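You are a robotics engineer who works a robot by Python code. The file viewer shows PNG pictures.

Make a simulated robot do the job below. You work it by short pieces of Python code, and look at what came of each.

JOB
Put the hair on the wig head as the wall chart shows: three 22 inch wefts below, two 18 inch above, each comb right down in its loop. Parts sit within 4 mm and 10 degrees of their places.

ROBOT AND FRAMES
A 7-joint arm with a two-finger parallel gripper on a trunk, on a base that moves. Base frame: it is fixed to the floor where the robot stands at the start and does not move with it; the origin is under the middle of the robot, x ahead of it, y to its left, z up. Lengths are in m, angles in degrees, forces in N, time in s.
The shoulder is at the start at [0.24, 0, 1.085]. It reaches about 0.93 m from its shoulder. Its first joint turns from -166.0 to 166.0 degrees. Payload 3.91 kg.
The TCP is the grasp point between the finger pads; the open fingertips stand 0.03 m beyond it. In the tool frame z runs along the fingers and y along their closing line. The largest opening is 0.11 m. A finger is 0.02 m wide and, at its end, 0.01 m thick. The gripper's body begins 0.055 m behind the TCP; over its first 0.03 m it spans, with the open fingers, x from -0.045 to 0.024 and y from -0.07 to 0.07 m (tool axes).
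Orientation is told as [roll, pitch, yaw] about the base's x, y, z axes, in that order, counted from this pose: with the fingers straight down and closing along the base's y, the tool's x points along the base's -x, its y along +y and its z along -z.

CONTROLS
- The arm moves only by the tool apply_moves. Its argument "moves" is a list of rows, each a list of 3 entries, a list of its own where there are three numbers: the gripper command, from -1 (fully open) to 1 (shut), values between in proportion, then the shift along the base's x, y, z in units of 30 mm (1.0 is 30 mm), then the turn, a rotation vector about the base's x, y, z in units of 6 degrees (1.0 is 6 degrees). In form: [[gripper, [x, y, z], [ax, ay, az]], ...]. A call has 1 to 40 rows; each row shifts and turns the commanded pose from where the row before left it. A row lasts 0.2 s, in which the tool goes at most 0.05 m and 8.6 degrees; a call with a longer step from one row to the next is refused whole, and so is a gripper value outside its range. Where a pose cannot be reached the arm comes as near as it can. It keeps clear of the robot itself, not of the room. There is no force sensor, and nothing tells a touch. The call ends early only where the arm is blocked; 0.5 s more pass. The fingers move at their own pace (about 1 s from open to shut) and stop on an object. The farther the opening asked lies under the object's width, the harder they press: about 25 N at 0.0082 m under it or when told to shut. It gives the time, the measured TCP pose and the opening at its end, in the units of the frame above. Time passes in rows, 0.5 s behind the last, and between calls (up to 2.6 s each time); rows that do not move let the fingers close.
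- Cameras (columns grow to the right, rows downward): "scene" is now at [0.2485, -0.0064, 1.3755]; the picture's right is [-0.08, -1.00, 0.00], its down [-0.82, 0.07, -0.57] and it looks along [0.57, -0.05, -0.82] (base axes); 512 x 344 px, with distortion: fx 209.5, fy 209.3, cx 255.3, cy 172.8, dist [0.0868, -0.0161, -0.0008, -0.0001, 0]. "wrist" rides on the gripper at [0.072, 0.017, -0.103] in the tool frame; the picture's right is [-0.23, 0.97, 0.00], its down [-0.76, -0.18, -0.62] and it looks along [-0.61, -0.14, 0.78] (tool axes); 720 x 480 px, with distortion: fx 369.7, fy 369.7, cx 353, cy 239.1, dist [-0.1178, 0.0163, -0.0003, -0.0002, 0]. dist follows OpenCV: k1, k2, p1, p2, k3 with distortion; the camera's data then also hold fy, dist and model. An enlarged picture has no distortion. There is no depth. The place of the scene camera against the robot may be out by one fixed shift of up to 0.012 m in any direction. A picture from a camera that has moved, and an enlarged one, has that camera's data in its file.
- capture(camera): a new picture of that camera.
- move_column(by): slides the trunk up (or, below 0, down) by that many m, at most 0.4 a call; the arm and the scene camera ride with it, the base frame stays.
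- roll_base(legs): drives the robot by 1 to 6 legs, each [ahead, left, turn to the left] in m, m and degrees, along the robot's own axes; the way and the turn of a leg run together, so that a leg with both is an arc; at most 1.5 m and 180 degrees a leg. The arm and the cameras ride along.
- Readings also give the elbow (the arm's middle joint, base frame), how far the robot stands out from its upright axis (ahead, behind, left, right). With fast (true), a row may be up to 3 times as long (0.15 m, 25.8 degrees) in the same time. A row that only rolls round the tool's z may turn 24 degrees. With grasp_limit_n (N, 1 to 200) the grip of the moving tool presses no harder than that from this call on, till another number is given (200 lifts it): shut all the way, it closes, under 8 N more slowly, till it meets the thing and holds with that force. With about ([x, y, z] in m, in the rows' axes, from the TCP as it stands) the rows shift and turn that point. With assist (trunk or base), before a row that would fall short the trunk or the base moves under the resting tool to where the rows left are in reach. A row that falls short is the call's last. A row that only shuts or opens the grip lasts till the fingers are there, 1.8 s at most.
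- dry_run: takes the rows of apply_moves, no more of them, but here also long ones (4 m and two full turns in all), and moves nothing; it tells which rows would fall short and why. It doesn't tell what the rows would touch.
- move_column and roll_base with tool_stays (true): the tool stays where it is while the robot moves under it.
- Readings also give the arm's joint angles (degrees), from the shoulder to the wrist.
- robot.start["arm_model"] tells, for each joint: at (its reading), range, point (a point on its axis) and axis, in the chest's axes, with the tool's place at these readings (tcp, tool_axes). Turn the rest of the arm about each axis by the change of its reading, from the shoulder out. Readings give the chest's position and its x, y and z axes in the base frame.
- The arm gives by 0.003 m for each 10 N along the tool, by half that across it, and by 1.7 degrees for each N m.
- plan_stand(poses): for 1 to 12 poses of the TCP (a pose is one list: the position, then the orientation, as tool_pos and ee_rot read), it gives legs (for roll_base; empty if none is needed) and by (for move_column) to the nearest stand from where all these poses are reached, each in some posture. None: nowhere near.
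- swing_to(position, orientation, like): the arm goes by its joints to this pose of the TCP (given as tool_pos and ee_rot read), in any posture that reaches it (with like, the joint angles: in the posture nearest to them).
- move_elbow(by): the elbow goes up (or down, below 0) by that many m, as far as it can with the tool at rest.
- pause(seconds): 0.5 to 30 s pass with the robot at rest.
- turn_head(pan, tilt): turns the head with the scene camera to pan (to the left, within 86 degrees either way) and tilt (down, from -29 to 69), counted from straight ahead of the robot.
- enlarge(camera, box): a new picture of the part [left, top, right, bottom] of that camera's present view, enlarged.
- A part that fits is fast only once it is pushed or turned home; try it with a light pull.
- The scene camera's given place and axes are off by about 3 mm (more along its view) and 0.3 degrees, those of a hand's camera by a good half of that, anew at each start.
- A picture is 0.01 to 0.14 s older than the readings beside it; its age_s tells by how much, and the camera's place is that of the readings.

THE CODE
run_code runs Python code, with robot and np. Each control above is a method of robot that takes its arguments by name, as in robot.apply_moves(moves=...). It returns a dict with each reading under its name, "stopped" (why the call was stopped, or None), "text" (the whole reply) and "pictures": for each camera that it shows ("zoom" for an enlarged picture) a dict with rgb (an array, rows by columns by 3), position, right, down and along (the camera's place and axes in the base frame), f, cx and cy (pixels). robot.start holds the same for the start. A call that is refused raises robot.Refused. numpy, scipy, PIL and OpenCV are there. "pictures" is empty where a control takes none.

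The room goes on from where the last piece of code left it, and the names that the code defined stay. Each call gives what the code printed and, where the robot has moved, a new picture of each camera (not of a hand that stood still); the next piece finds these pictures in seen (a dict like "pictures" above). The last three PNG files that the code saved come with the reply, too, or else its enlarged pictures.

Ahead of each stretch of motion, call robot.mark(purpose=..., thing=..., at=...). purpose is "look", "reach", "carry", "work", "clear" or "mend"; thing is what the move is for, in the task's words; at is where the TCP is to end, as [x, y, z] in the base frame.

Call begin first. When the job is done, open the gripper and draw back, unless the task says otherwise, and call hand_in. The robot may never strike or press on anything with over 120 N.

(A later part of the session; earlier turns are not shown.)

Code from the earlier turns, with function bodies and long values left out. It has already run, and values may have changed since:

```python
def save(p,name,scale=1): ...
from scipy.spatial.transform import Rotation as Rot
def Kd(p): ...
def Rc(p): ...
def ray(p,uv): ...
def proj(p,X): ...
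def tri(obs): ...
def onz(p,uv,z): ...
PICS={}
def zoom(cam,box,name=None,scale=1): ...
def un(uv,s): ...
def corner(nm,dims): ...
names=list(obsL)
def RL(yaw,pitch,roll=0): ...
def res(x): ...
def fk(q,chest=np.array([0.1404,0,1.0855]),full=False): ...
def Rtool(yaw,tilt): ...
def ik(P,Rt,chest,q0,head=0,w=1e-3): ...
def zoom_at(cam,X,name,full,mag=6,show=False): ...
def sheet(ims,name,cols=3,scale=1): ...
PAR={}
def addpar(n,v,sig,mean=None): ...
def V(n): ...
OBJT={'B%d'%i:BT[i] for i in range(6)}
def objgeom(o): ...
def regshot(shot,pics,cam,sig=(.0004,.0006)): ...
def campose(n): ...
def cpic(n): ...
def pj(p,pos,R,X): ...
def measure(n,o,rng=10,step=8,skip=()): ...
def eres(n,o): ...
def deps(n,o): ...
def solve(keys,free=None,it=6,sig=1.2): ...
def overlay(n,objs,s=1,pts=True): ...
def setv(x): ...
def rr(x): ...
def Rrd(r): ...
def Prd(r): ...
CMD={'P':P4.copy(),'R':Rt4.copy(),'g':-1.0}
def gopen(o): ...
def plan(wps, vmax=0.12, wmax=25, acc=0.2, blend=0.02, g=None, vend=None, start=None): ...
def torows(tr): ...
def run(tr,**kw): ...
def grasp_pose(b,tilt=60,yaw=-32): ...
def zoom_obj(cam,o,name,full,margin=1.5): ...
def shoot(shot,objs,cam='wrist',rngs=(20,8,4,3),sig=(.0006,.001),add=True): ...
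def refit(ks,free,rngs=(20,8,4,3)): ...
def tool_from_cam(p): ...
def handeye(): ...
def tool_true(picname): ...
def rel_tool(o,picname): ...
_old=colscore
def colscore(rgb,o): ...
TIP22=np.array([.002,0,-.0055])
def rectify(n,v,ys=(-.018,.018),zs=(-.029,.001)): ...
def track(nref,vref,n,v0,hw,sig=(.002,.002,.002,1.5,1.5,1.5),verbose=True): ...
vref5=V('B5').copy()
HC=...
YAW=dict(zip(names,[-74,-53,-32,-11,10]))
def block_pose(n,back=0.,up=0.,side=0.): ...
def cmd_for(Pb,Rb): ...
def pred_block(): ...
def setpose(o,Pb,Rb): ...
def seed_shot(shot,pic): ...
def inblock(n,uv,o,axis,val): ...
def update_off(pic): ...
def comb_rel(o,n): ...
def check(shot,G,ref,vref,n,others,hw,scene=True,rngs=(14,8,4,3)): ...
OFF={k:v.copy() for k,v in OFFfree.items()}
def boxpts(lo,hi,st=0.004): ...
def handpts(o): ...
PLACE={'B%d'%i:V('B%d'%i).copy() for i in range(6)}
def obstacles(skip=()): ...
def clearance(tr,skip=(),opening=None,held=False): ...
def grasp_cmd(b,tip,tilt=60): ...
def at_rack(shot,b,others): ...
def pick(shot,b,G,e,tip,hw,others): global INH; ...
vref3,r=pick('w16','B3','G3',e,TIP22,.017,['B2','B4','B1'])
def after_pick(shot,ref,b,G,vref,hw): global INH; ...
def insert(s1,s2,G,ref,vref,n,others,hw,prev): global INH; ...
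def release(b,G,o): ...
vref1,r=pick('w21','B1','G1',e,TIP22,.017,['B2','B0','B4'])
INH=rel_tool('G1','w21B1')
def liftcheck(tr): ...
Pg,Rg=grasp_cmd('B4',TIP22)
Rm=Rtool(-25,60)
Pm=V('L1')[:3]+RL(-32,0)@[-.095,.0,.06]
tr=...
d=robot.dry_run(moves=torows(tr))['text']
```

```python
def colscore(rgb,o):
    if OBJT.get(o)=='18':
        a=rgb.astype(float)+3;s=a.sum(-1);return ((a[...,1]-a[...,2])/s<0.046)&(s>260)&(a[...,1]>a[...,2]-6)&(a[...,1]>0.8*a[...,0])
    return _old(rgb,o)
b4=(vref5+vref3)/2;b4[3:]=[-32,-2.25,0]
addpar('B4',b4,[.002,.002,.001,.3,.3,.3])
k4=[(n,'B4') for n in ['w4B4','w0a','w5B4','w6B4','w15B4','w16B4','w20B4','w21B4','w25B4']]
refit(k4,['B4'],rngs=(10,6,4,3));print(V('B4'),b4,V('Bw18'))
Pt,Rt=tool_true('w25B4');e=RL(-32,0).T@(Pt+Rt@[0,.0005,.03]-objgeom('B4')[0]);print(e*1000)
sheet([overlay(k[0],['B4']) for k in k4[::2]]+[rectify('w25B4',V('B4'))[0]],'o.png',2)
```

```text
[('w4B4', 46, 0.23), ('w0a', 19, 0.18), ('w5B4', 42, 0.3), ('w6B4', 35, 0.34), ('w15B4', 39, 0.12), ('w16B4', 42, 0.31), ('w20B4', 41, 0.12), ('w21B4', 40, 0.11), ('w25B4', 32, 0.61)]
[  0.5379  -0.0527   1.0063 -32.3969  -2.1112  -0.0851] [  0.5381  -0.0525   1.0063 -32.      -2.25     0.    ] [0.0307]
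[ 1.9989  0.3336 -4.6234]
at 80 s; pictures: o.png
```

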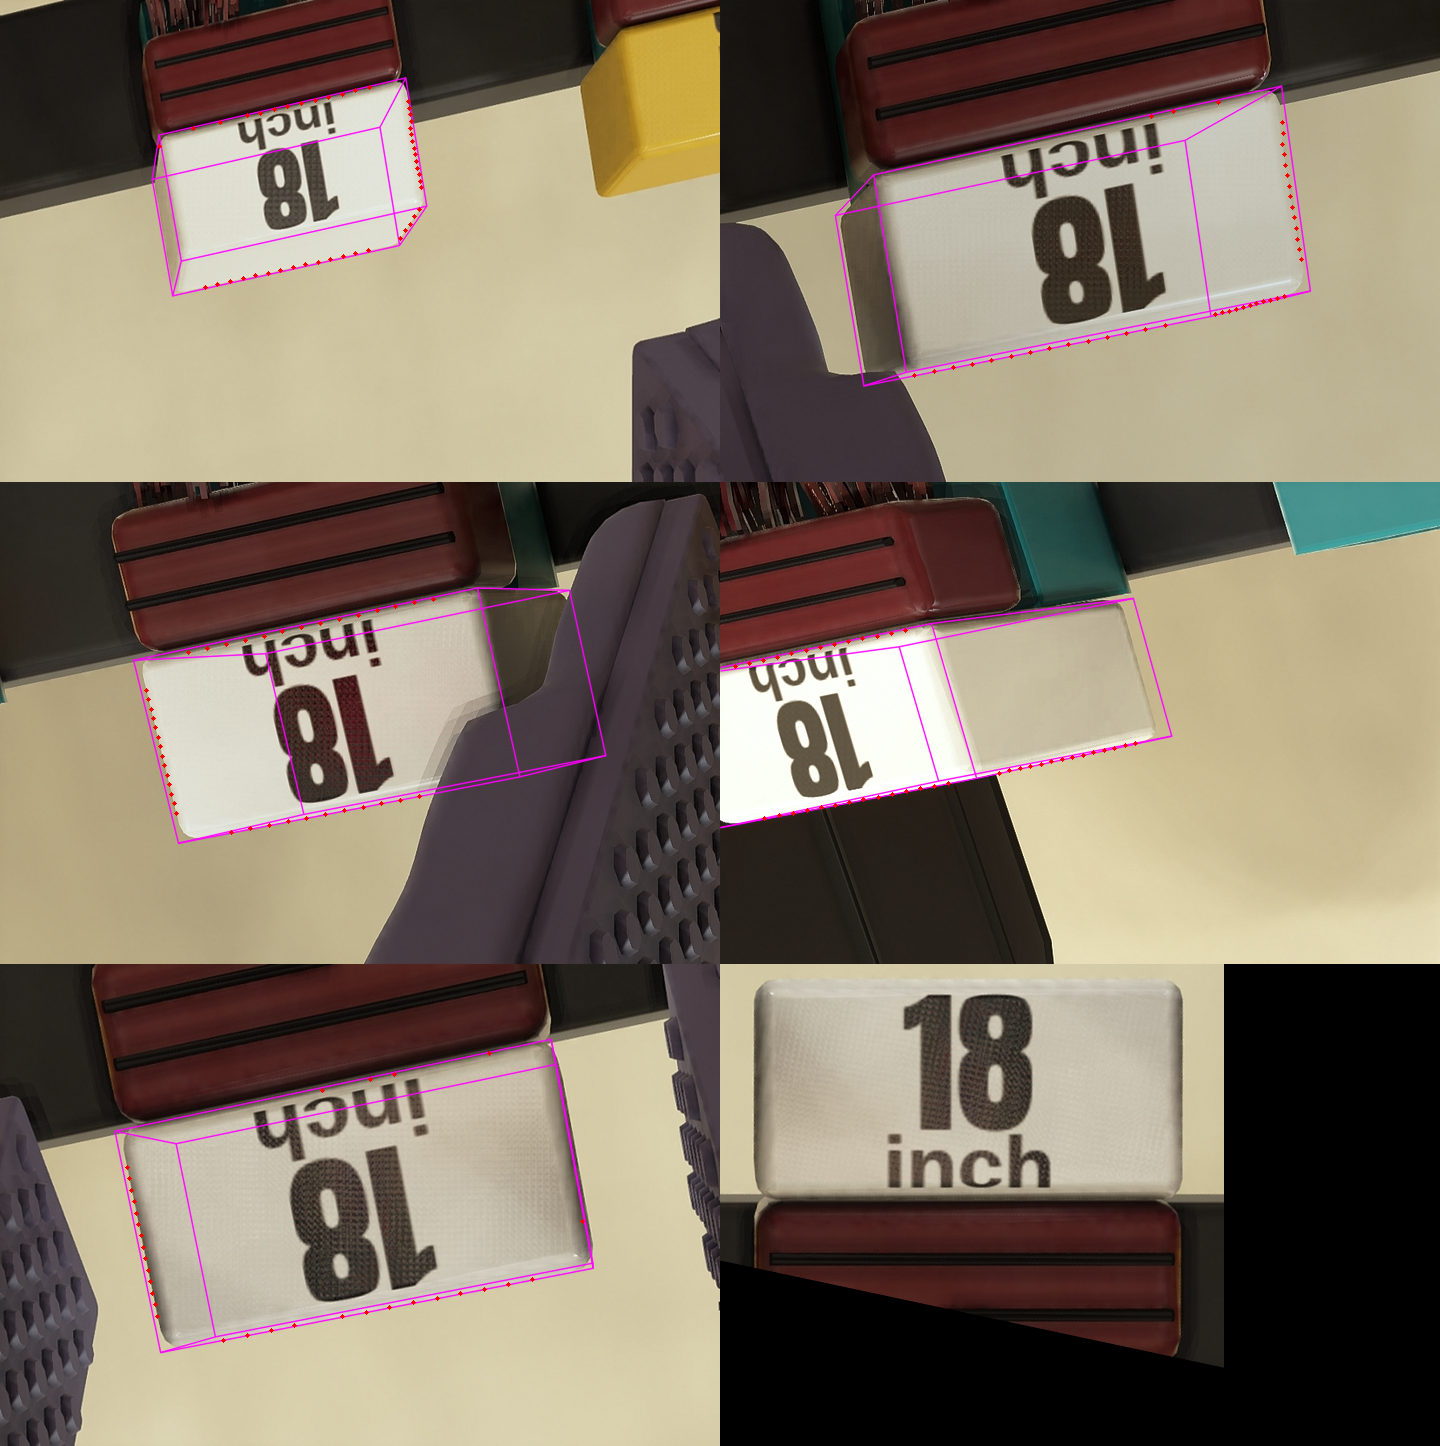

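```python
V('B4')[3]=-32;V('B4')[:3]+=RL(-32,0)@[0,.00015,0];vref4=V('B4').copy()
def close_on(shot,b,G,others):
    robot.mark(purpose="reach", thing=OBJT[b]+" inch weft", at=CMD['P'].tolist())
    r=run([(CMD['P'],CMD['R'],1.0)])
    OBJT[G]=OBJT[b];addpar(G,V(b),[.002]*3+[1,1,1])
    ks=shoot(shot,[b]+others,sig=(.001,.002));seed_shot(shot,shot+b)
    sp=PAR['shot_'+shot];sp[1][:]=sp[0];sp[2][:]=[.0007]*3+[.0015]*3
    refit([k for k in ks if k[1]!=b],['shot_'+shot],rngs=(25,14,8,4,3));update_off(shot+b)
close_on('w26','B4','G4',['B2','H5','U0'])
after_pick('w26','w25B4','B4','G4',vref4,.0154)
Pa=CMD['P']+[0,0,.038];Ra=CMD['R'];Pb_=Pa+RL(-32,0)@[-.07,0,.015]
OFF['P']=np.array([.0,.0003,.0011]);OFF['R']=np.eye(3)
wm=cmd_for(*block_pose('U0',back=.075,up=.02,side=-.03));wm=(wm[0]*0+V('L1')[:3]+RL(-32,0)@[-.105,.035,.105],Rtool(-26,58))
w3=cmd_for(*block_pose('U1',back=.06,up=.028,side=.0));w4=cmd_for(*block_pose('U1',back=.009,up=.0265))
tr=plan([(Pa,Ra),(Pb_,Ra),wm,w3,w4],vmax=0.13,wmax=35,blend=[.008,.04,.05,.035])
liftcheck(tr);clearance(tr[9:],opening=.030,held=True);print(robot.dry_run(moves=torows(tr))['text'],len(tr))
for P,R,g in tr[8::2]:
    X=P+R@INH[0];print(np.round(X,3),'r',round(np.linalg.norm(X[:2]-HC),3),'az',round(np.degrees(np.arctan2(*(HC-X[:2])[::-1]))))
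sheet([PICS['w26B4']],'o.png',1)
```

```text
rows 1 t 80.6 stopped None pos err mm [ 0.2 -0.5  2.6] rot err [0.02 0.11 0.3 ] open 0.0301
  q [-47.6, 99.7, 93.2, 105.9, -56.6, -34.4, -50.2] elbow [0.1484, 0.3381, 1.1437] chest [-0.2203, 0.0999, 1.0827]
[('w26B2', 74, 0.23), ('w26H5', 63, 0.21), ('w26U0', 42, 0.22)]
true tool - cmd [-0.17  0.04  1.56] [-0.15 -0.07  0.14]
track n 25 med px 0.06 shift local mm [-0.03  0.02 -0.02] rot [-0.03  0.09  0.05] sd [0.0002 0.0002 0.0001 0.3748 0.5998 0.0823]
tip rel block centre [ 1.9914 -0.3661 -4.9816] in hand [-0.0098  0.0004  0.0215]
[(np.float64(0.0), np.float64(0.8)), (np.float64(0.0), np.float64(3.8)), (np.float64(0.0), np.float64(9.1)), (np.float64(0.0), np.float64(17.3)), (np.float64(0.0), np.float64(28.4)), (np.float64(-6.6), np.float64(39.4)), (np.float64(-23.1), np.float64(42.9)), (np.float64(-42.2), np.float64(47.1)), (np.float64(-61.7), np.float64(52.3)), (np.float64(-74.6), np.float64(57.5))]
clearance mm {'U1': 5.2, 'head': 10.3, 'U0': 46.9, 'B1': 49.0, 'B3': 49.1, 'L1': 65.3, 'L2': 65.4}
every row is in reach 27
[ 0.481 -0.027  1.057] r 0.246 az -90
[ 0.443 -0.053  1.066] r 0.223 az -80
[ 0.406 -0.092  1.075] r 0.196 az -68
[ 0.37  -0.131  1.083] r 0.179 az -52
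[ 0.346 -0.172  1.087] r 0.168 az -37
[ 0.334 -0.209  1.088] r 0.16 az -24
[ 0.335 -0.238  1.088] r 0.149 az -13
[ 0.357 -0.249  1.087] r 0.126 az -11
[ 0.37  -0.252  1.087] r 0.113 az -11
[ 0.374 -0.252  1.087] r 0.109 az -11
at 81 s; pictures: scene, wrist, o.png
```

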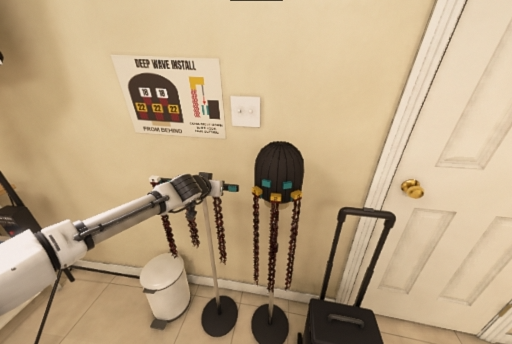

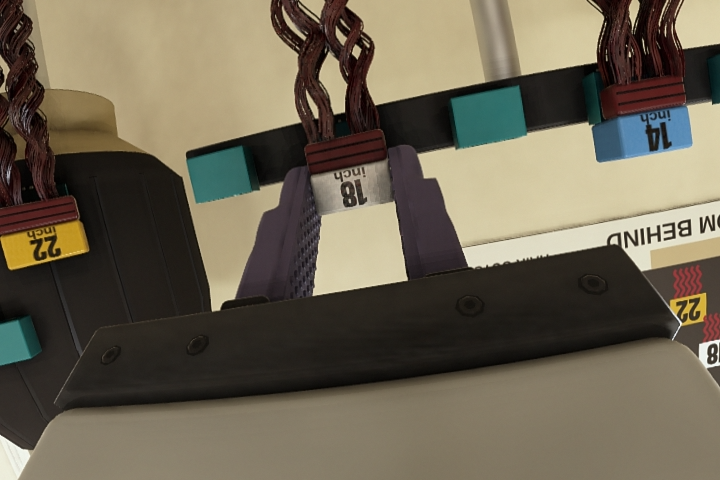

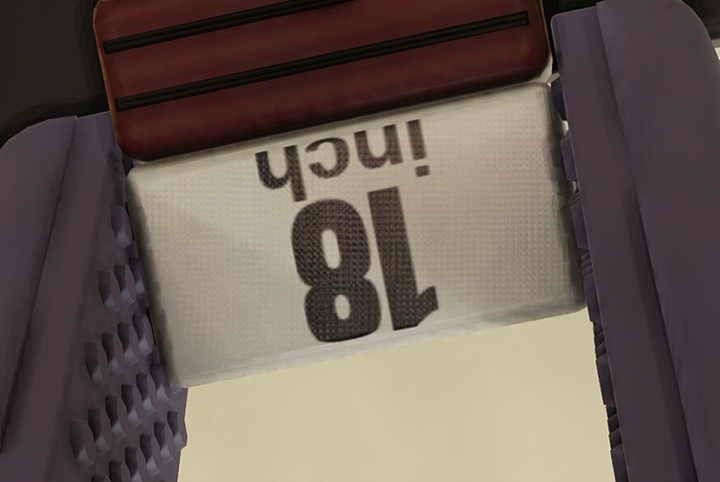

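```python
robot.mark(purpose="carry", thing="18 inch weft", at=w4[0].tolist())
r=run(tr)
st=check('w27','G4','w25B4',vref4,'U1',['U0','L1','L2','L0'],.0154,rngs=(35,20,8,4,3))
```

```text
rows 27 t 86.3 stopped None pos err mm [-0.3 -0.6 -0.3] rot err [ 0.08  0.11 -0.19] open 0.0301
  q [-13.3, 107.2, 83.4, 114.3, -50.3, -90.1, -91.5] elbow [0.2218, 0.1461, 1.1974] chest [-0.22, 0.0993, 1.0854]
[('w27U1', 23, 0.2), ('w27U0', 80, 0.54)]
true tool - cmd [0.61 0.29 0.81] [ 0.09 -0.06 -0.03]
track n 25 med px 0.06 shift local mm [ 0.08 -0.02 -0.05] rot [-0.03 -0.1  -0.07] sd [0.0002 0.0001 0.0001 0.289  0.5992 0.0823]
comb tip rel loop mouth [-8.22  0.09  4.24] angles [-0.07 -0.14  0.03] gap mm 26.17
[('sw27', 4, 0.2), ('sw27', 0, None), ('sw27', 0, None), ('sw27', 0, None), ('sw27', 0, None)]
at 88 s; pictures: scene, wrist, w27c.png, o.png
```

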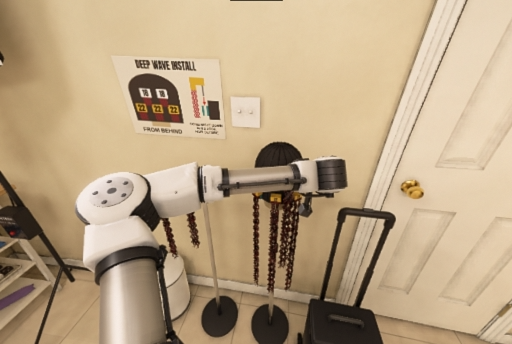

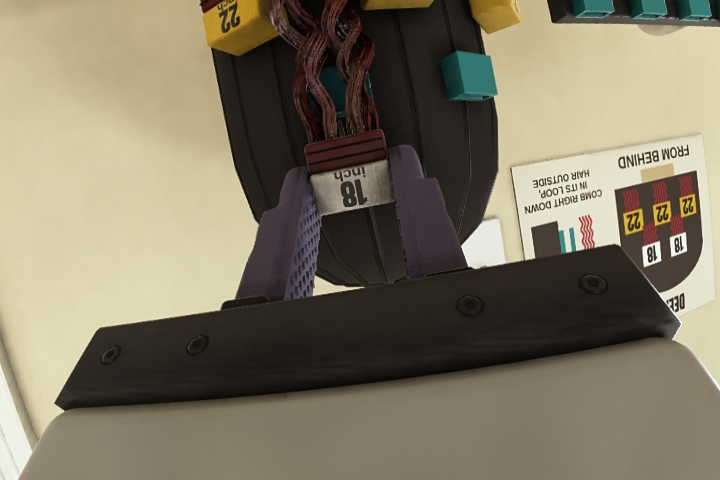

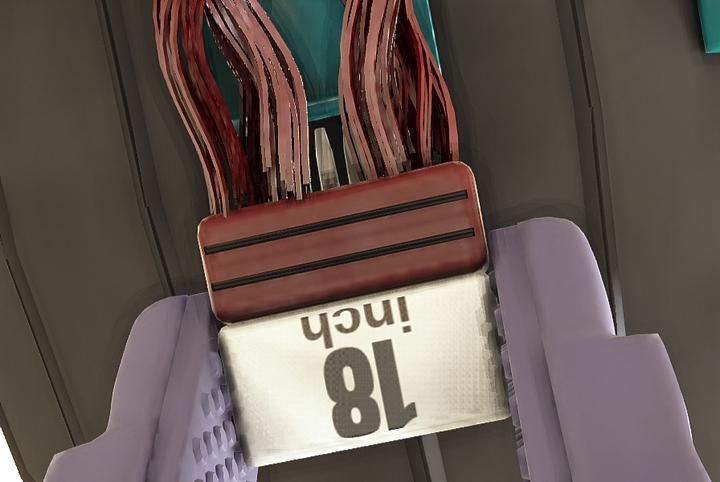

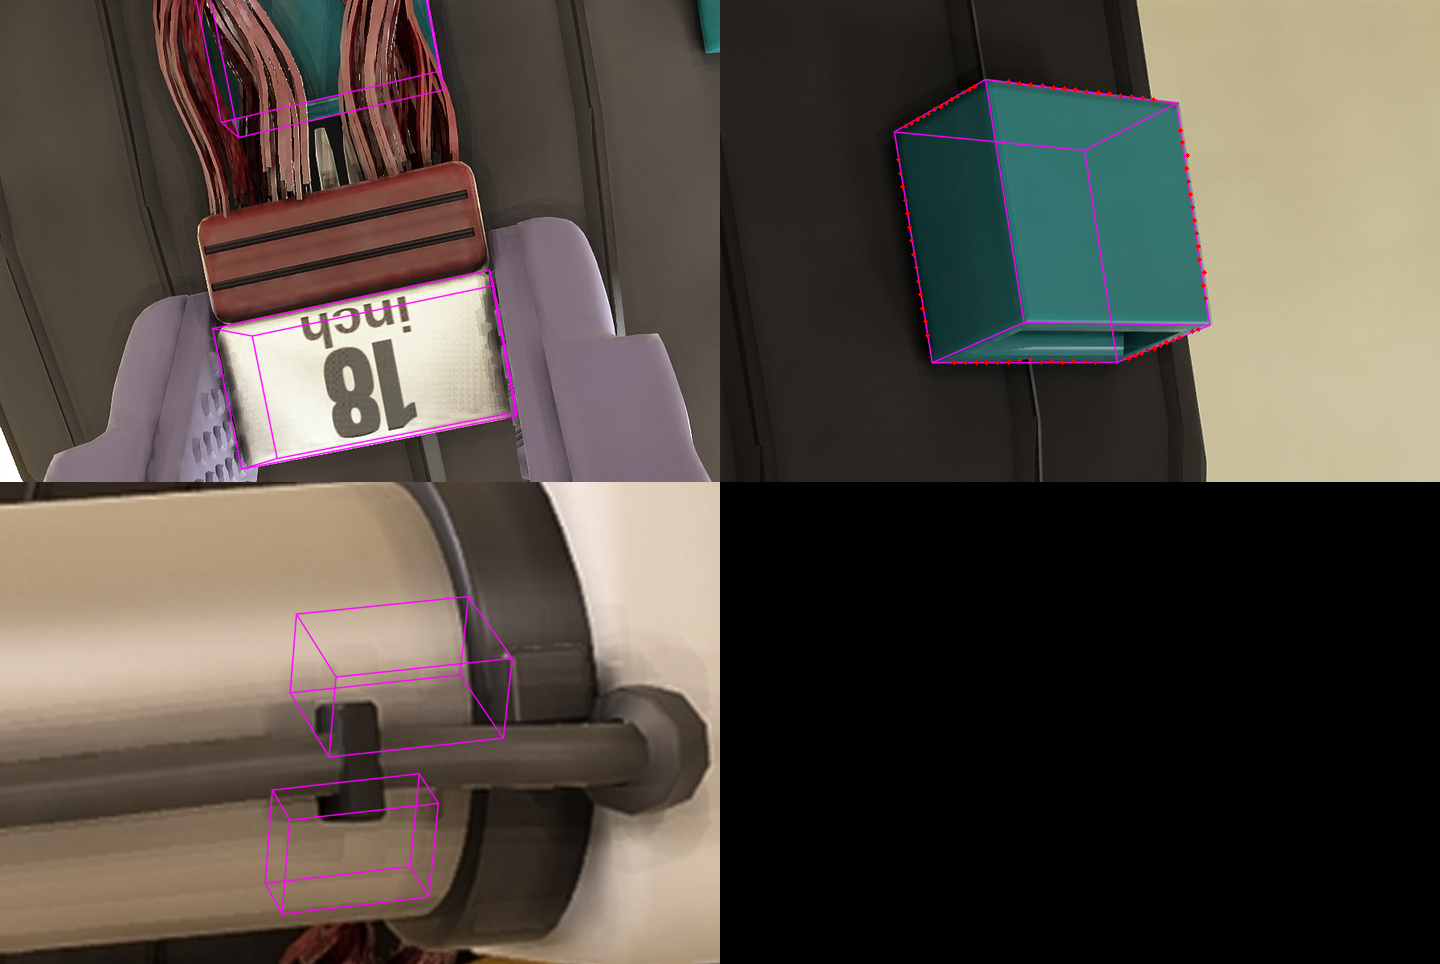

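```python
insert('w28','w29','G4','w25B4',vref4,'U1',['U0','L1','L2'],.0154,'w27')
```

```text
rows 3 t 89.0 stopped None pos err mm [ 0.2 -1.8  1.1] rot err [ 0.08 -0.03  0.14] open 0.0301
  q [-12.8, 106.8, 83.9, 112.8, -49.9, -89.7, -91.0] elbow [0.2214, 0.1384, 1.1942] chest [-0.2199, 0.0992, 1.0854]
[('w28U1', 19, 0.49), ('w28U0', 80, 0.54)]
true tool - cmd [-0.59  0.08  1.47] [ 0.07 -0.06  0.03]
track n 25 med px 0.07 shift local mm [-0.15  0.04  0.03] rot [-0.04 -0.07 -0.01] sd [0.0002 0.0001 0.0001 0.289  0.6005 0.0824]
comb tip rel loop mouth [-1.24 -0.39  3.25] angles [ 0.02 -0.08 -0.03] gap mm 25.19
NOT ALIGNED
at 89 s; pictures: scene, wrist, w28c.png, o.png
```

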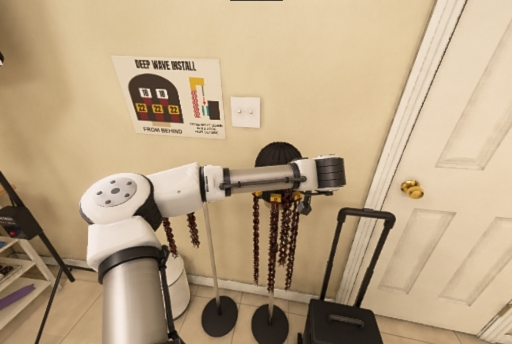

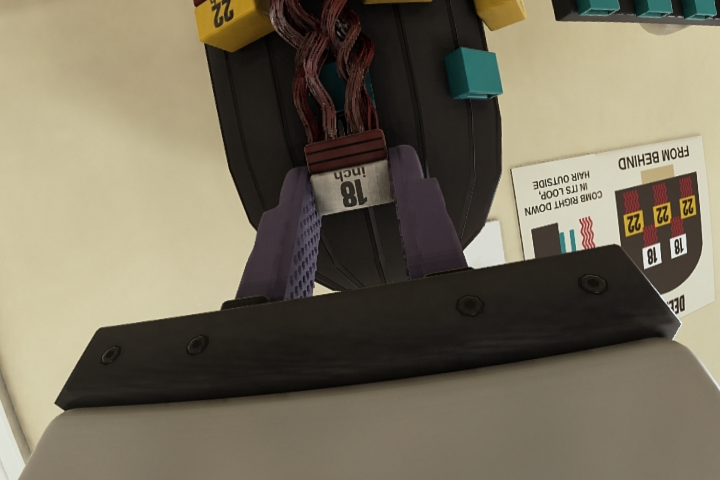

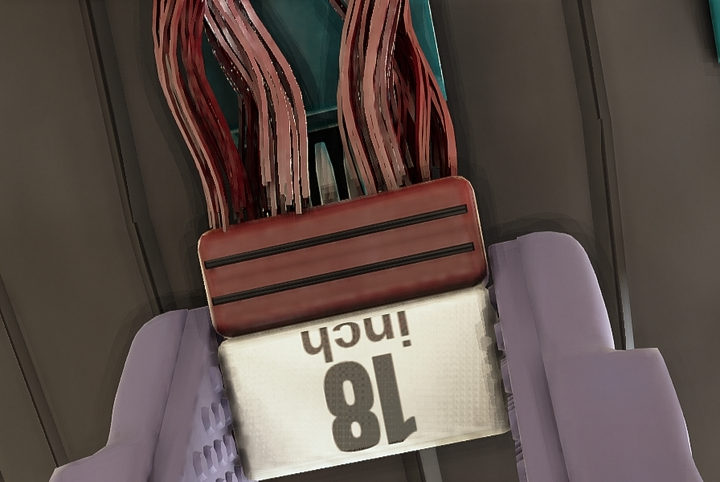

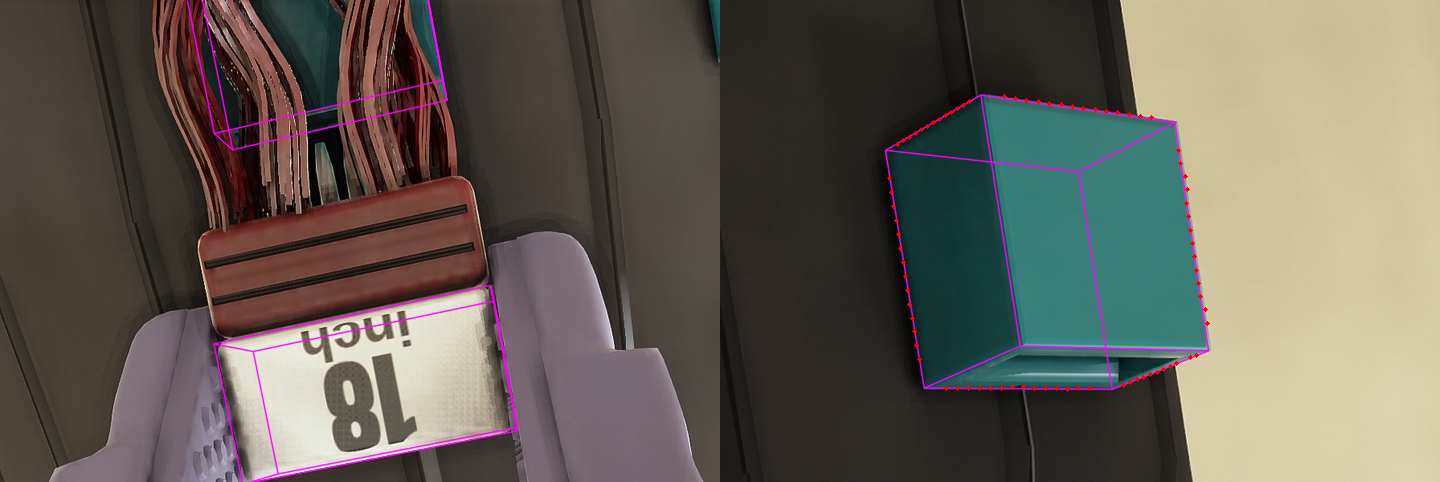

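```python
for n in names: V(n)[3:]=[YAW[n],0,0]
refit([('w28U1','U1'),('w28U0','U0')],['shot_w28'],rngs=(6,4,3));update_off('w28G4');setpose('G4',*pred_block())
V('G4')[:]=track('w25B4',vref4,'w28G4',V('G4').copy(),.0154,sig=(.002,.002,.002,.3,.7,1));print(comb_rel('G4','U1'))
INH=rel_tool('G4','w28G4')
w1=cmd_for(*block_pose('U1',back=.0002,up=.023));w2=cmd_for(*block_pose('U1',back=.0002,up=-.001))
robot.mark(purpose="work", thing="18 inch weft", at=w2[0].tolist())
r=run(plan([w1,w2],vmax=0.025))
OFF['P']=OFF['P']+[0,0,.001]
st=check('w29','G4','w25B4',vref4,'U1',['U0','L1','L2'],.0154,scene=False,rngs=(35,20,8,4,3))
```

```text
[('w28U1', 19, 0.35), ('w28U0', 79, 0.47)]
true tool - cmd [-0.54  0.05  1.47] [ 0.07 -0.05  0.04]
track n 25 med px 0.07 shift local mm [-0.15  0.04  0.03] rot [-0.04 -0.07 -0.01] sd [0.0002 0.0001 0.0001 0.289  0.6005 0.0824]
[-1.19 -0.4   3.25]
rows 9 t 90.9 stopped None pos err mm [-0.6 -0.4  1.7] rot err [-0.18 -0.36  0.12] open 0.0301
  q [-12.8, 105.5, 86.6, 114.0, -47.3, -89.0, -93.2] elbow [0.2271, 0.141, 1.1845] chest [-0.2202, 0.0996, 1.0842]
[('w29U1', 2, 0.34), ('w29U0', 81, 0.52), ('w29L1', 2, 0.69), ('w29L2', 7, 0.13)]
true tool - cmd [-1.1   0.63  2.88] [ 0.02 -0.09  0.17]
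track n 25 med px 0.06 shift local mm [ 0.01 -0.01  0.02] rot [-0.04 -0.07  0.  ] sd [0.0002 0.0001 0.0001 0.289  0.6008 0.0824]
comb tip rel loop mouth [ -0.76   0.49 -21.49] angles [ 0.08 -0.12 -0.04] gap mm 0.45
at 91 s; pictures: scene, wrist, w29c.png, o.png
```

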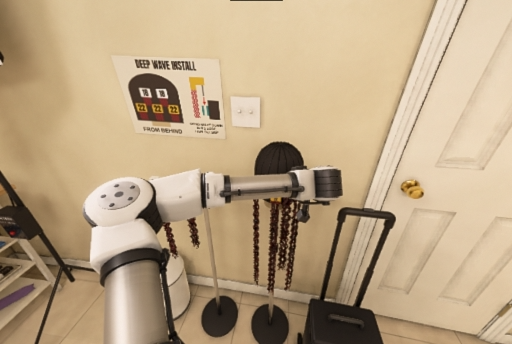

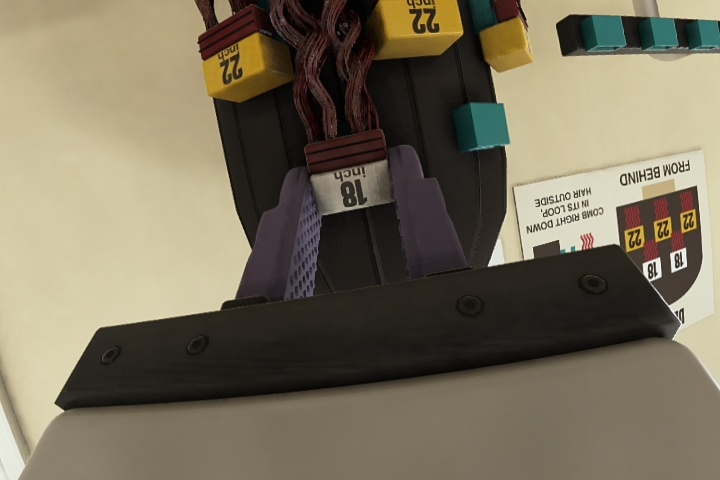

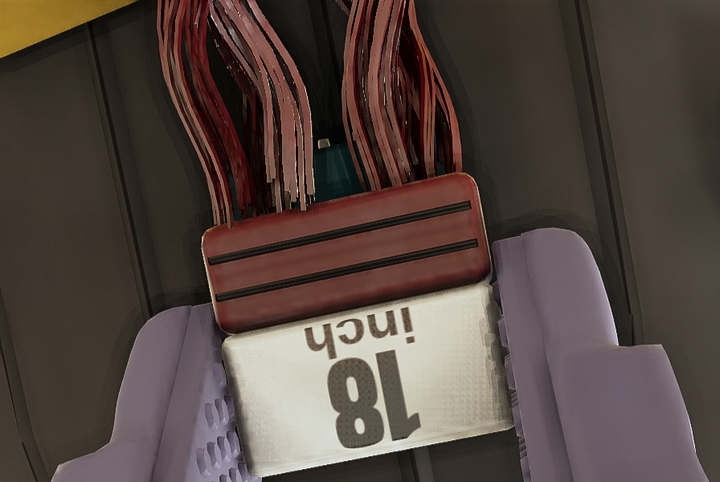

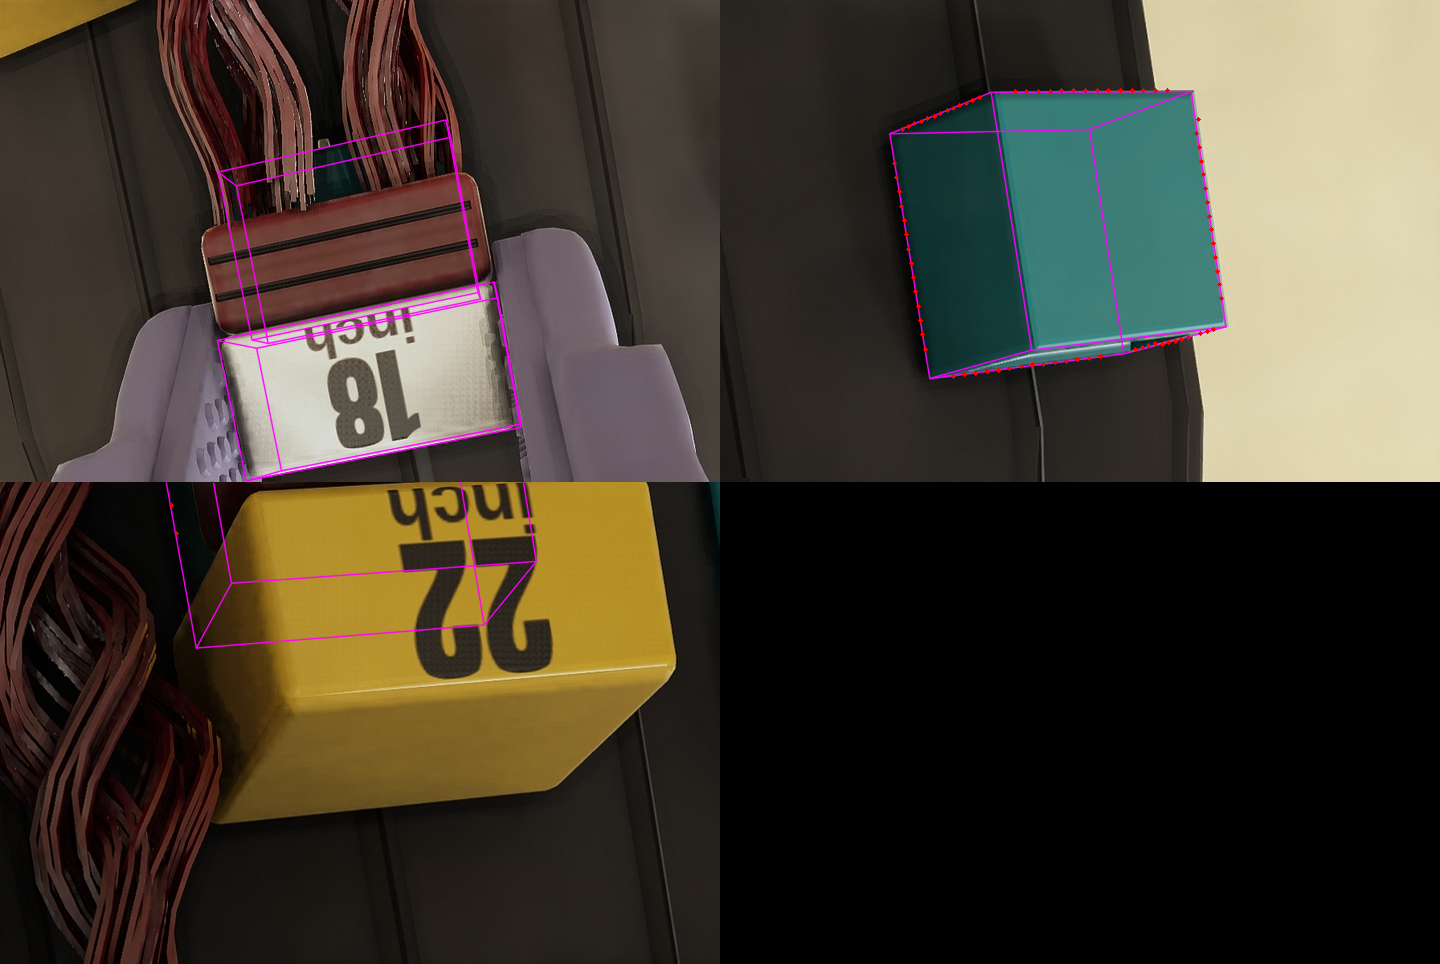

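```python
b0=vref1+(vref1-vref3)/2;b0[3:]=[-32,-2.25,0];addpar('B0',b0,[.002,.002,.001,.2,.3,.3])
refit([(n,'B0') for n in ['w4B1','w0b','s2b','w20B0','w21B0']],['B0'],rngs=(10,6,4,3));print(V('B0'),b0);PLACE['B0']=V('B0').copy()
r=release('B4','G4',.045)
OFF_RACK={'P':np.array([-.0011,.0002,.0006]),'R':Rot.from_rotvec(np.radians([-.1,.12,-.1])).as_matrix()}
Pg,Rg=grasp_cmd('B0',[.002,0,-.005])
tr=plan([(CMD['P']+RL(-11,0)@[-.075,0,.015],CMD['R']),(Pg-.08*Rg[:,2],Rg),(Pg,Rg)],vmax=0.18,wmax=40,blend=[.045,.045])
clearance(tr[:6]);clearance(tr[6:-7]);clearance(tr[-7:]);d=robot.dry_run(moves=torows(tr))['text'];print(d,len(tr))
```

```text
[('w4B1', 12, 0.42), ('w0b', 44, 0.43), ('s2b', 19, 0.48), ('w20B0', 30, 0.31), ('w21B0', 30, 0.46)]
[  0.6597   0.1437   1.0061 -32.0243  -2.7413  -0.0975] [  0.6606   0.1439   1.0061 -32.      -2.25     0.    ]
rows 1 t 91.7 stopped None pos err mm [-1.9 -1.  -0.7] rot err [0.07 0.1  0.18] open 0.0452
  q [-12.8, 105.4, 86.6, 113.9, -47.6, -89.0, -93.1] elbow [0.2263, 0.1441, 1.1822] chest [-0.22, 0.0995, 1.084]
clearance mm {'B4': 6.7, 'B4hair': 7.9, 'head': 8.8, 'U1': 9.4, 'U0': 28.0, 'B1': 38.7, 'B3': 39.0}
clearance mm {'B4': 35.0, 'B4hair': 42.7, 'U0': 51.3, 'U1': 52.3, 'head': 54.6, 'B0': 55.6, 'B3': 63.3}
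clearance mm {'rail': 2.8, 'B0': 7.1, 'B0hair': 9.2, 'B2': 62.1, 'B2hair': 65.2, 'B5': 301.6, 'B5hair': 302.2}
every row is in reach 29
at 92 s; pictures: scene, wrist
```

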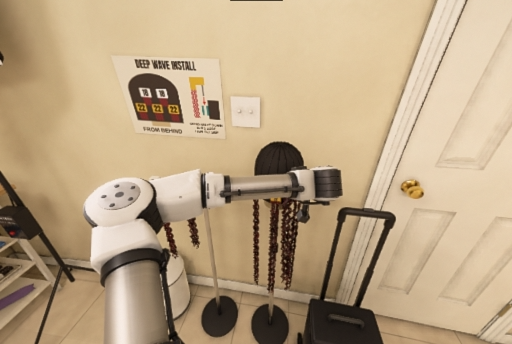

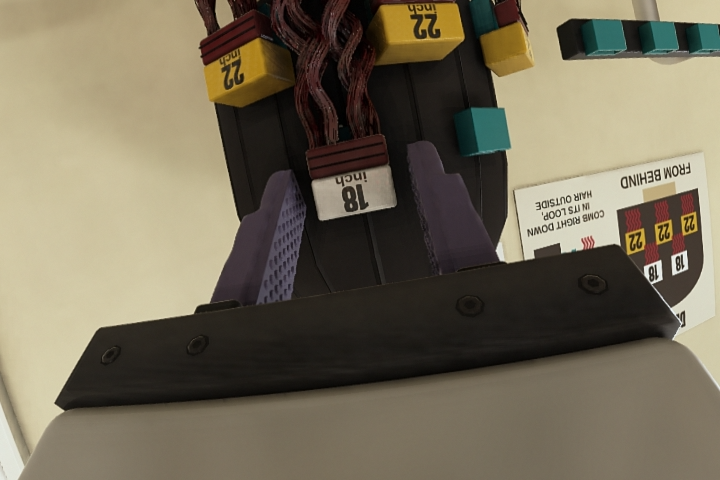

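```python
robot.mark(purpose="reach", thing="18 inch weft", at=Pg.tolist())
r=run(tr)
# the empty holder next door serves as a landmark
V('H1')[:]=np.r_[vref1[:3]+RL(-32,0)@[.0081,0,-.0158],-32,0,0];PAR['H1'][1][:]=V('H1')
ks,e=at_rack('w30','B0',['B2','H1'])
V('B0')[:]=track('w25B4',vref4,'w30B0',V('B0').copy(),.0154,sig=(.002,.002,.002,.3,.4,.5))
Pt,Rt=tool_true('w30B0');e=RL(-32,0).T@(Pt+Rt@[0,.0005,.03]-objgeom('B0')[0]);print(e*1000)
```

```text
rows 29 t 98.2 stopped None pos err mm [ 1.  -0.6  1.1] rot err [-0.09 -0.24  0.25] open 0.0452
  q [-48.8, 85.9, 80.4, 70.9, -97.2, -38.6, 16.5] elbow [0.1435, 0.3467, 1.0683] chest [-0.2187, 0.1015, 1.0869]
[('w30B0', 24, 0.29), ('w30B2', 70, 0.51), ('w30H1', 64, 0.33)]
true tool - cmd [ 0.24 -0.91  1.3 ] [-0.09 -0.12 -0.08]
tip rel block centre [ 3.7759 -0.1911 -4.2116]
track n 25 med px 0.07 shift local mm [1.15 0.51 0.05] rot [-0.05  0.08 -0.1 ] sd [0.0002 0.0001 0.0001 0.2884 0.378  0.0758]
[ 2.643  -0.6901 -4.3182]
at 98 s; pictures: scene, wrist, o.png
```

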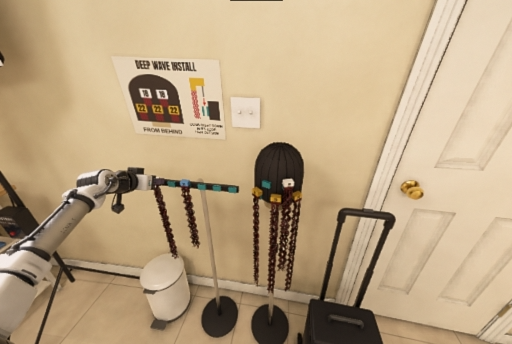

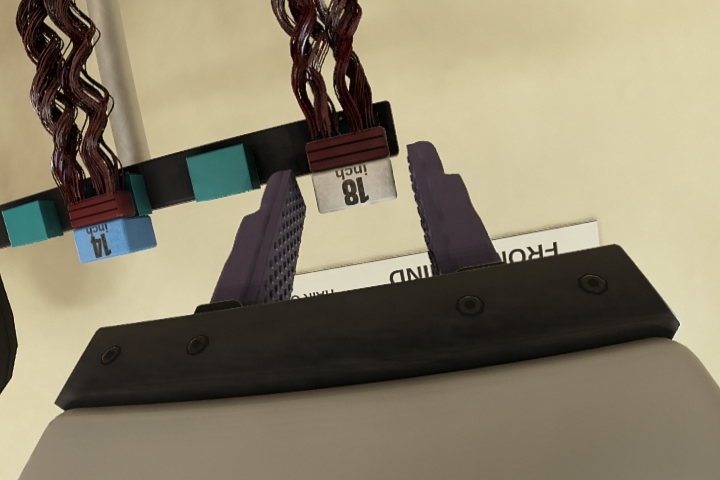

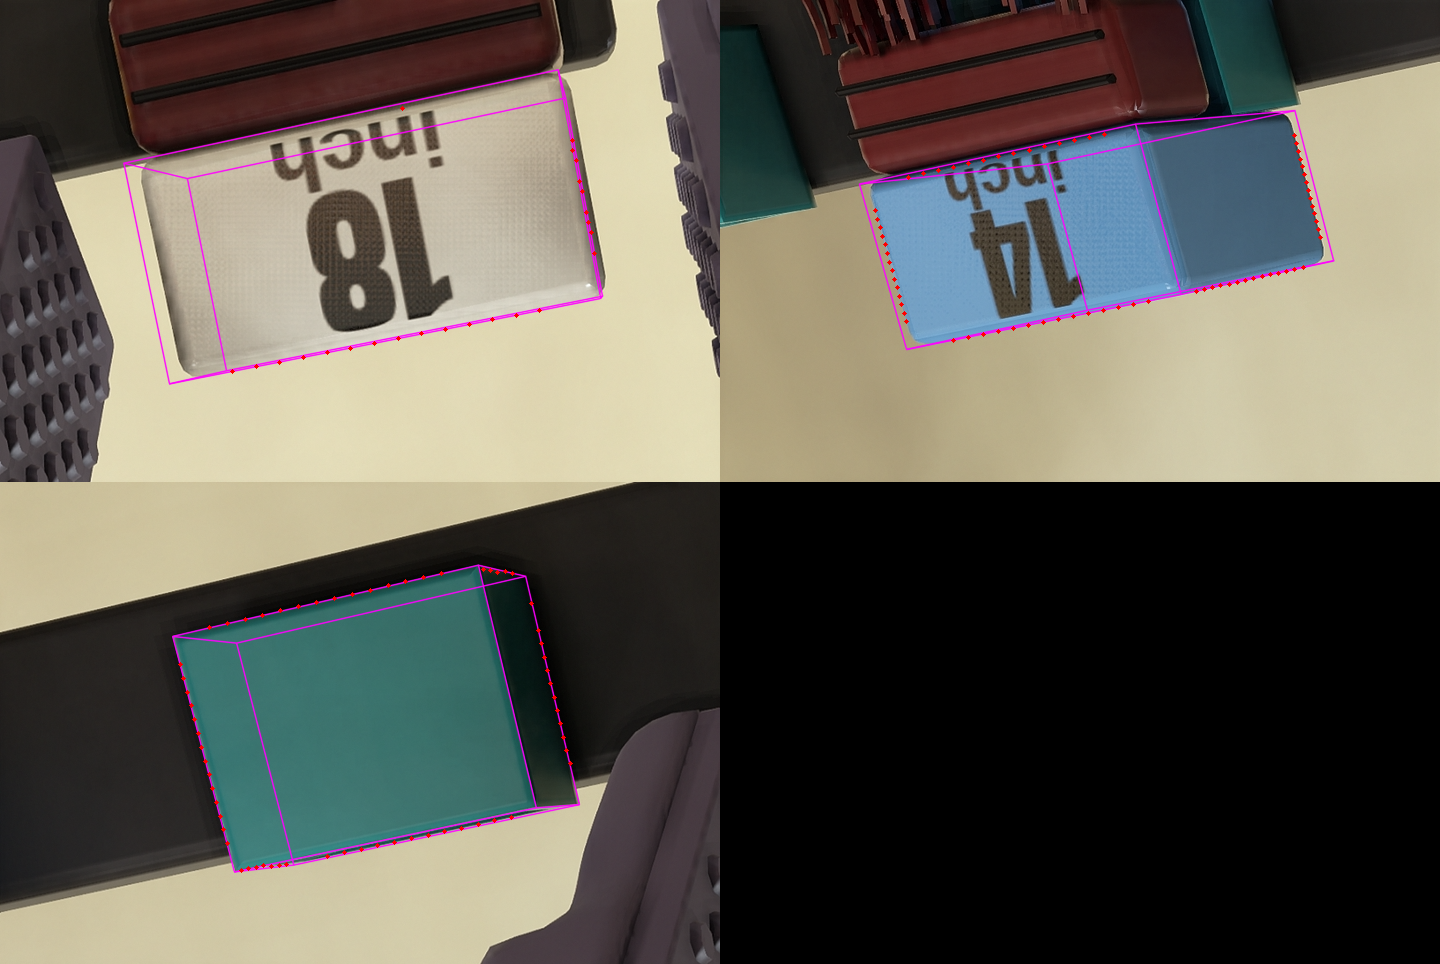

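```python
V('B0')[4]=-2.3;V('B0')[:]=track('w25B4',vref4,'w30B0',V('B0').copy(),.0154,sig=(.002,.002,.002,.3,.2,.5))
vref0,r=pick('w31','B0','G0',e,[e[0],0,e[2]],.0154,['B2','H1'])
V('G0')[:]=track('w25B4',vref4,'w31B0',vref0.copy(),.0154,sig=(.002,.002,.002,.3,.3,1));INH=rel_tool('G0','w31B0');print(INH[0]);PLACE.pop('B0')
Pa=CMD['P']+[0,0,.038];Ra=CMD['R'];Pb_=Pa+RL(-32,0)@[-.075,0,.012]
OFF['P']=np.array([.0,.001,.0011]);OFF['R']=np.eye(3)
w3=cmd_for(*block_pose('U0',back=.08,up=.028,side=.0));w4=cmd_for(*block_pose('U0',back=.009,up=.0265))
tr=plan([(Pa,Ra),(Pb_,Ra),w3,w4],vmax=0.13,wmax=35,blend=[.008,.045,.045])
liftcheck(tr);clearance(tr[9:],opening=.030,held=True);print(robot.dry_run(moves=torows(tr))['text'],len(tr))
for P,R,g in tr[8::2]:
    X=P+R@INH[0];print(np.round(X,3),'r',round(np.linalg.norm(X[:2]-HC),3),'az',round(np.degrees(np.arctan2(*(HC-X[:2])[::-1]))),'off rack',round(-(RL(-32,0).T@(X-vref5[:3]))[0],3))
sheet([overlay('w31B0',['G0'])],'o.png',1)
```

```text
track n 25 med px 0.06 shift local mm [ 0.11 -0.01 -0.07] rot [-0.04  0.01  0.02] sd [0.0001 0.0001 0.     0.2889 0.1972 0.0729]
rows 2 t 99.7 stopped None pos err mm [ 0.6 -1.   0.6] rot err [-0.09 -0.24  0.25] open 0.0303
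  q [-48.8, 85.8, 80.4, 70.8, -97.2, -38.7, 16.7] elbow [0.1453, 0.347, 1.0646] chest [-0.2187, 0.1015, 1.0869]
[('w31B2', 71, 0.41), ('w31H1', 63, 0.3)]
true tool - cmd [ 0.15 -0.58  0.72] [-0.03 -0.21 -0.03]
track n 25 med px 0.09 shift local mm [-0.19  0.14  0.12] rot [-0.01  0.04  0.09] sd [0.0002 0.0001 0.0001 0.2889 0.2906 0.0751]
[-0.0096  0.0004  0.0212]
[(np.float64(0.0), np.float64(0.6)), (np.float64(0.0), np.float64(2.8)), (np.float64(0.0), np.float64(6.8)), (np.float64(0.0), np.float64(12.9)), (np.float64(0.0), np.float64(21.1)), (np.float64(-0.1), np.float64(31.6)), (np.float64(-8.9), np.float64(39.4)), (np.float64(-23.8), np.float64(41.8)), (np.float64(-40.9), np.float64(44.6)), (np.float64(-59.1), np.float64(47.9))]
clearance mm {'U0': 5.2, 'head': 10.5, 'B4': 38.8, 'U1': 47.0, 'B3': 49.0, 'B5': 49.2, 'B4hair': 49.9}
every row is in reach 34
[0.626 0.166 1.05 ] r 0.462 az -108 off rack 0.041
[0.588 0.165 1.057] r 0.451 az -104 off rack 0.073
[0.558 0.129 1.061] r 0.409 az -101 off rack 0.079
[0.528 0.086 1.066] r 0.362 az -97 off rack 0.082
[0.496 0.042 1.07 ] r 0.315 az -93 off rack 0.086
[ 0.464 -0.002  1.075] r 0.271 az -87 off rack 0.089
[ 0.434 -0.045  1.079] r 0.233 az -78 off rack 0.093
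[ 0.406 -0.083  1.083] r 0.204 az -69 off rack 0.096
[ 0.387 -0.118  1.086] r 0.181 az -59 off rack 0.093
[ 0.39  -0.15   1.087] r 0.153 az -54 off rack 0.074
[ 0.402 -0.17   1.087] r 0.129 az -53 off rack 0.053
[ 0.411 -0.181  1.087] r 0.115 az -53 off rack 0.04
[ 0.415 -0.186  1.087] r 0.109 az -53 off rack 0.034
at 100 s; pictures: scene, wrist, o.png
```

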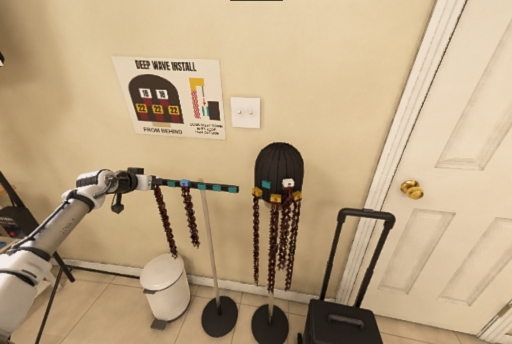

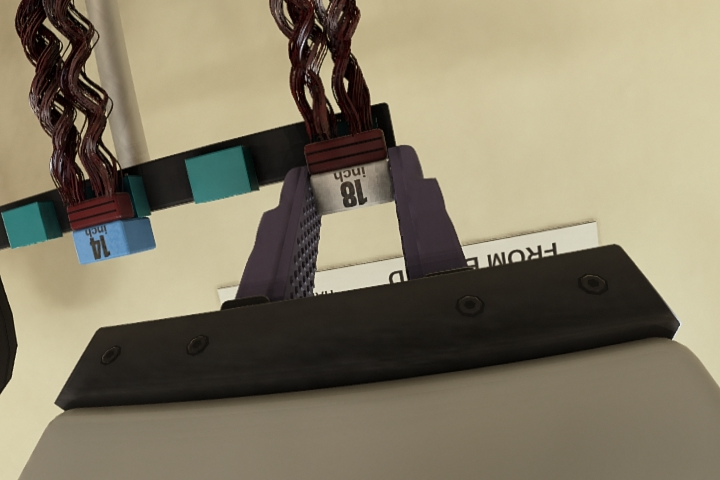

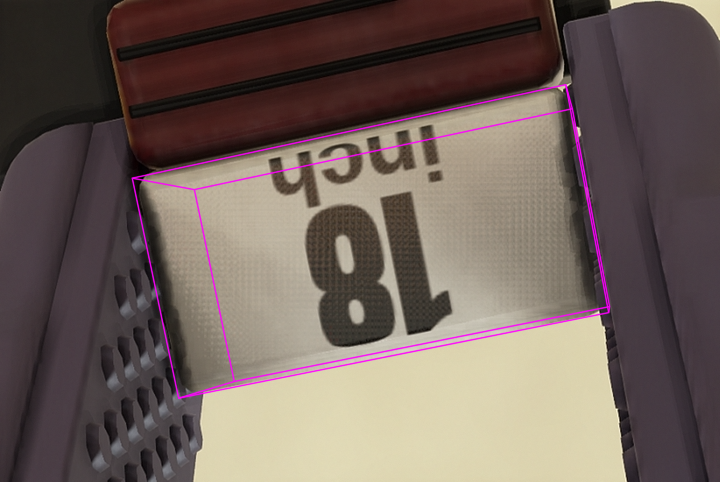

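```python
robot.mark(purpose="carry", thing="18 inch weft", at=w4[0].tolist())
r=run(tr)
st=check('w32','G0','w25B4',vref4,'U0',['U1','H5','L0'],.0154,rngs=(35,20,8,4,3))
```

```text
rows 34 t 106.7 stopped None pos err mm [ 0.4 -0.6 -0.1] rot err [-0.14  0.17 -0.11] open 0.0303
  q [-41.8, 103.9, 81.5, 114.3, -77.1, -39.4, -34.7] elbow [0.166, 0.3006, 1.1765] chest [-0.2185, 0.0997, 1.0878]
[('w32U0', 19, 0.22), ('w32U1', 29, 0.05)]
true tool - cmd [0.61 0.38 0.75] [-0.08  0.05  0.06]
track n 25 med px 0.08 shift local mm [ 0.15 -0.04 -0.02] rot [-0.06  0.13  0.  ] sd [0.0001 0.0002 0.0001 0.2894 0.6031 0.0837]
comb tip rel loop mouth [-8.06  0.03  4.17] angles [-0.    0.1  -0.09] gap mm 26.14
[('sw32', 0, None), ('sw32', 9, 0.18), ('sw32', 0, None), ('sw32', 1, 0.28), ('sw32', 0, None)]
at 107 s; pictures: scene, wrist, w32c.png, o.png
```

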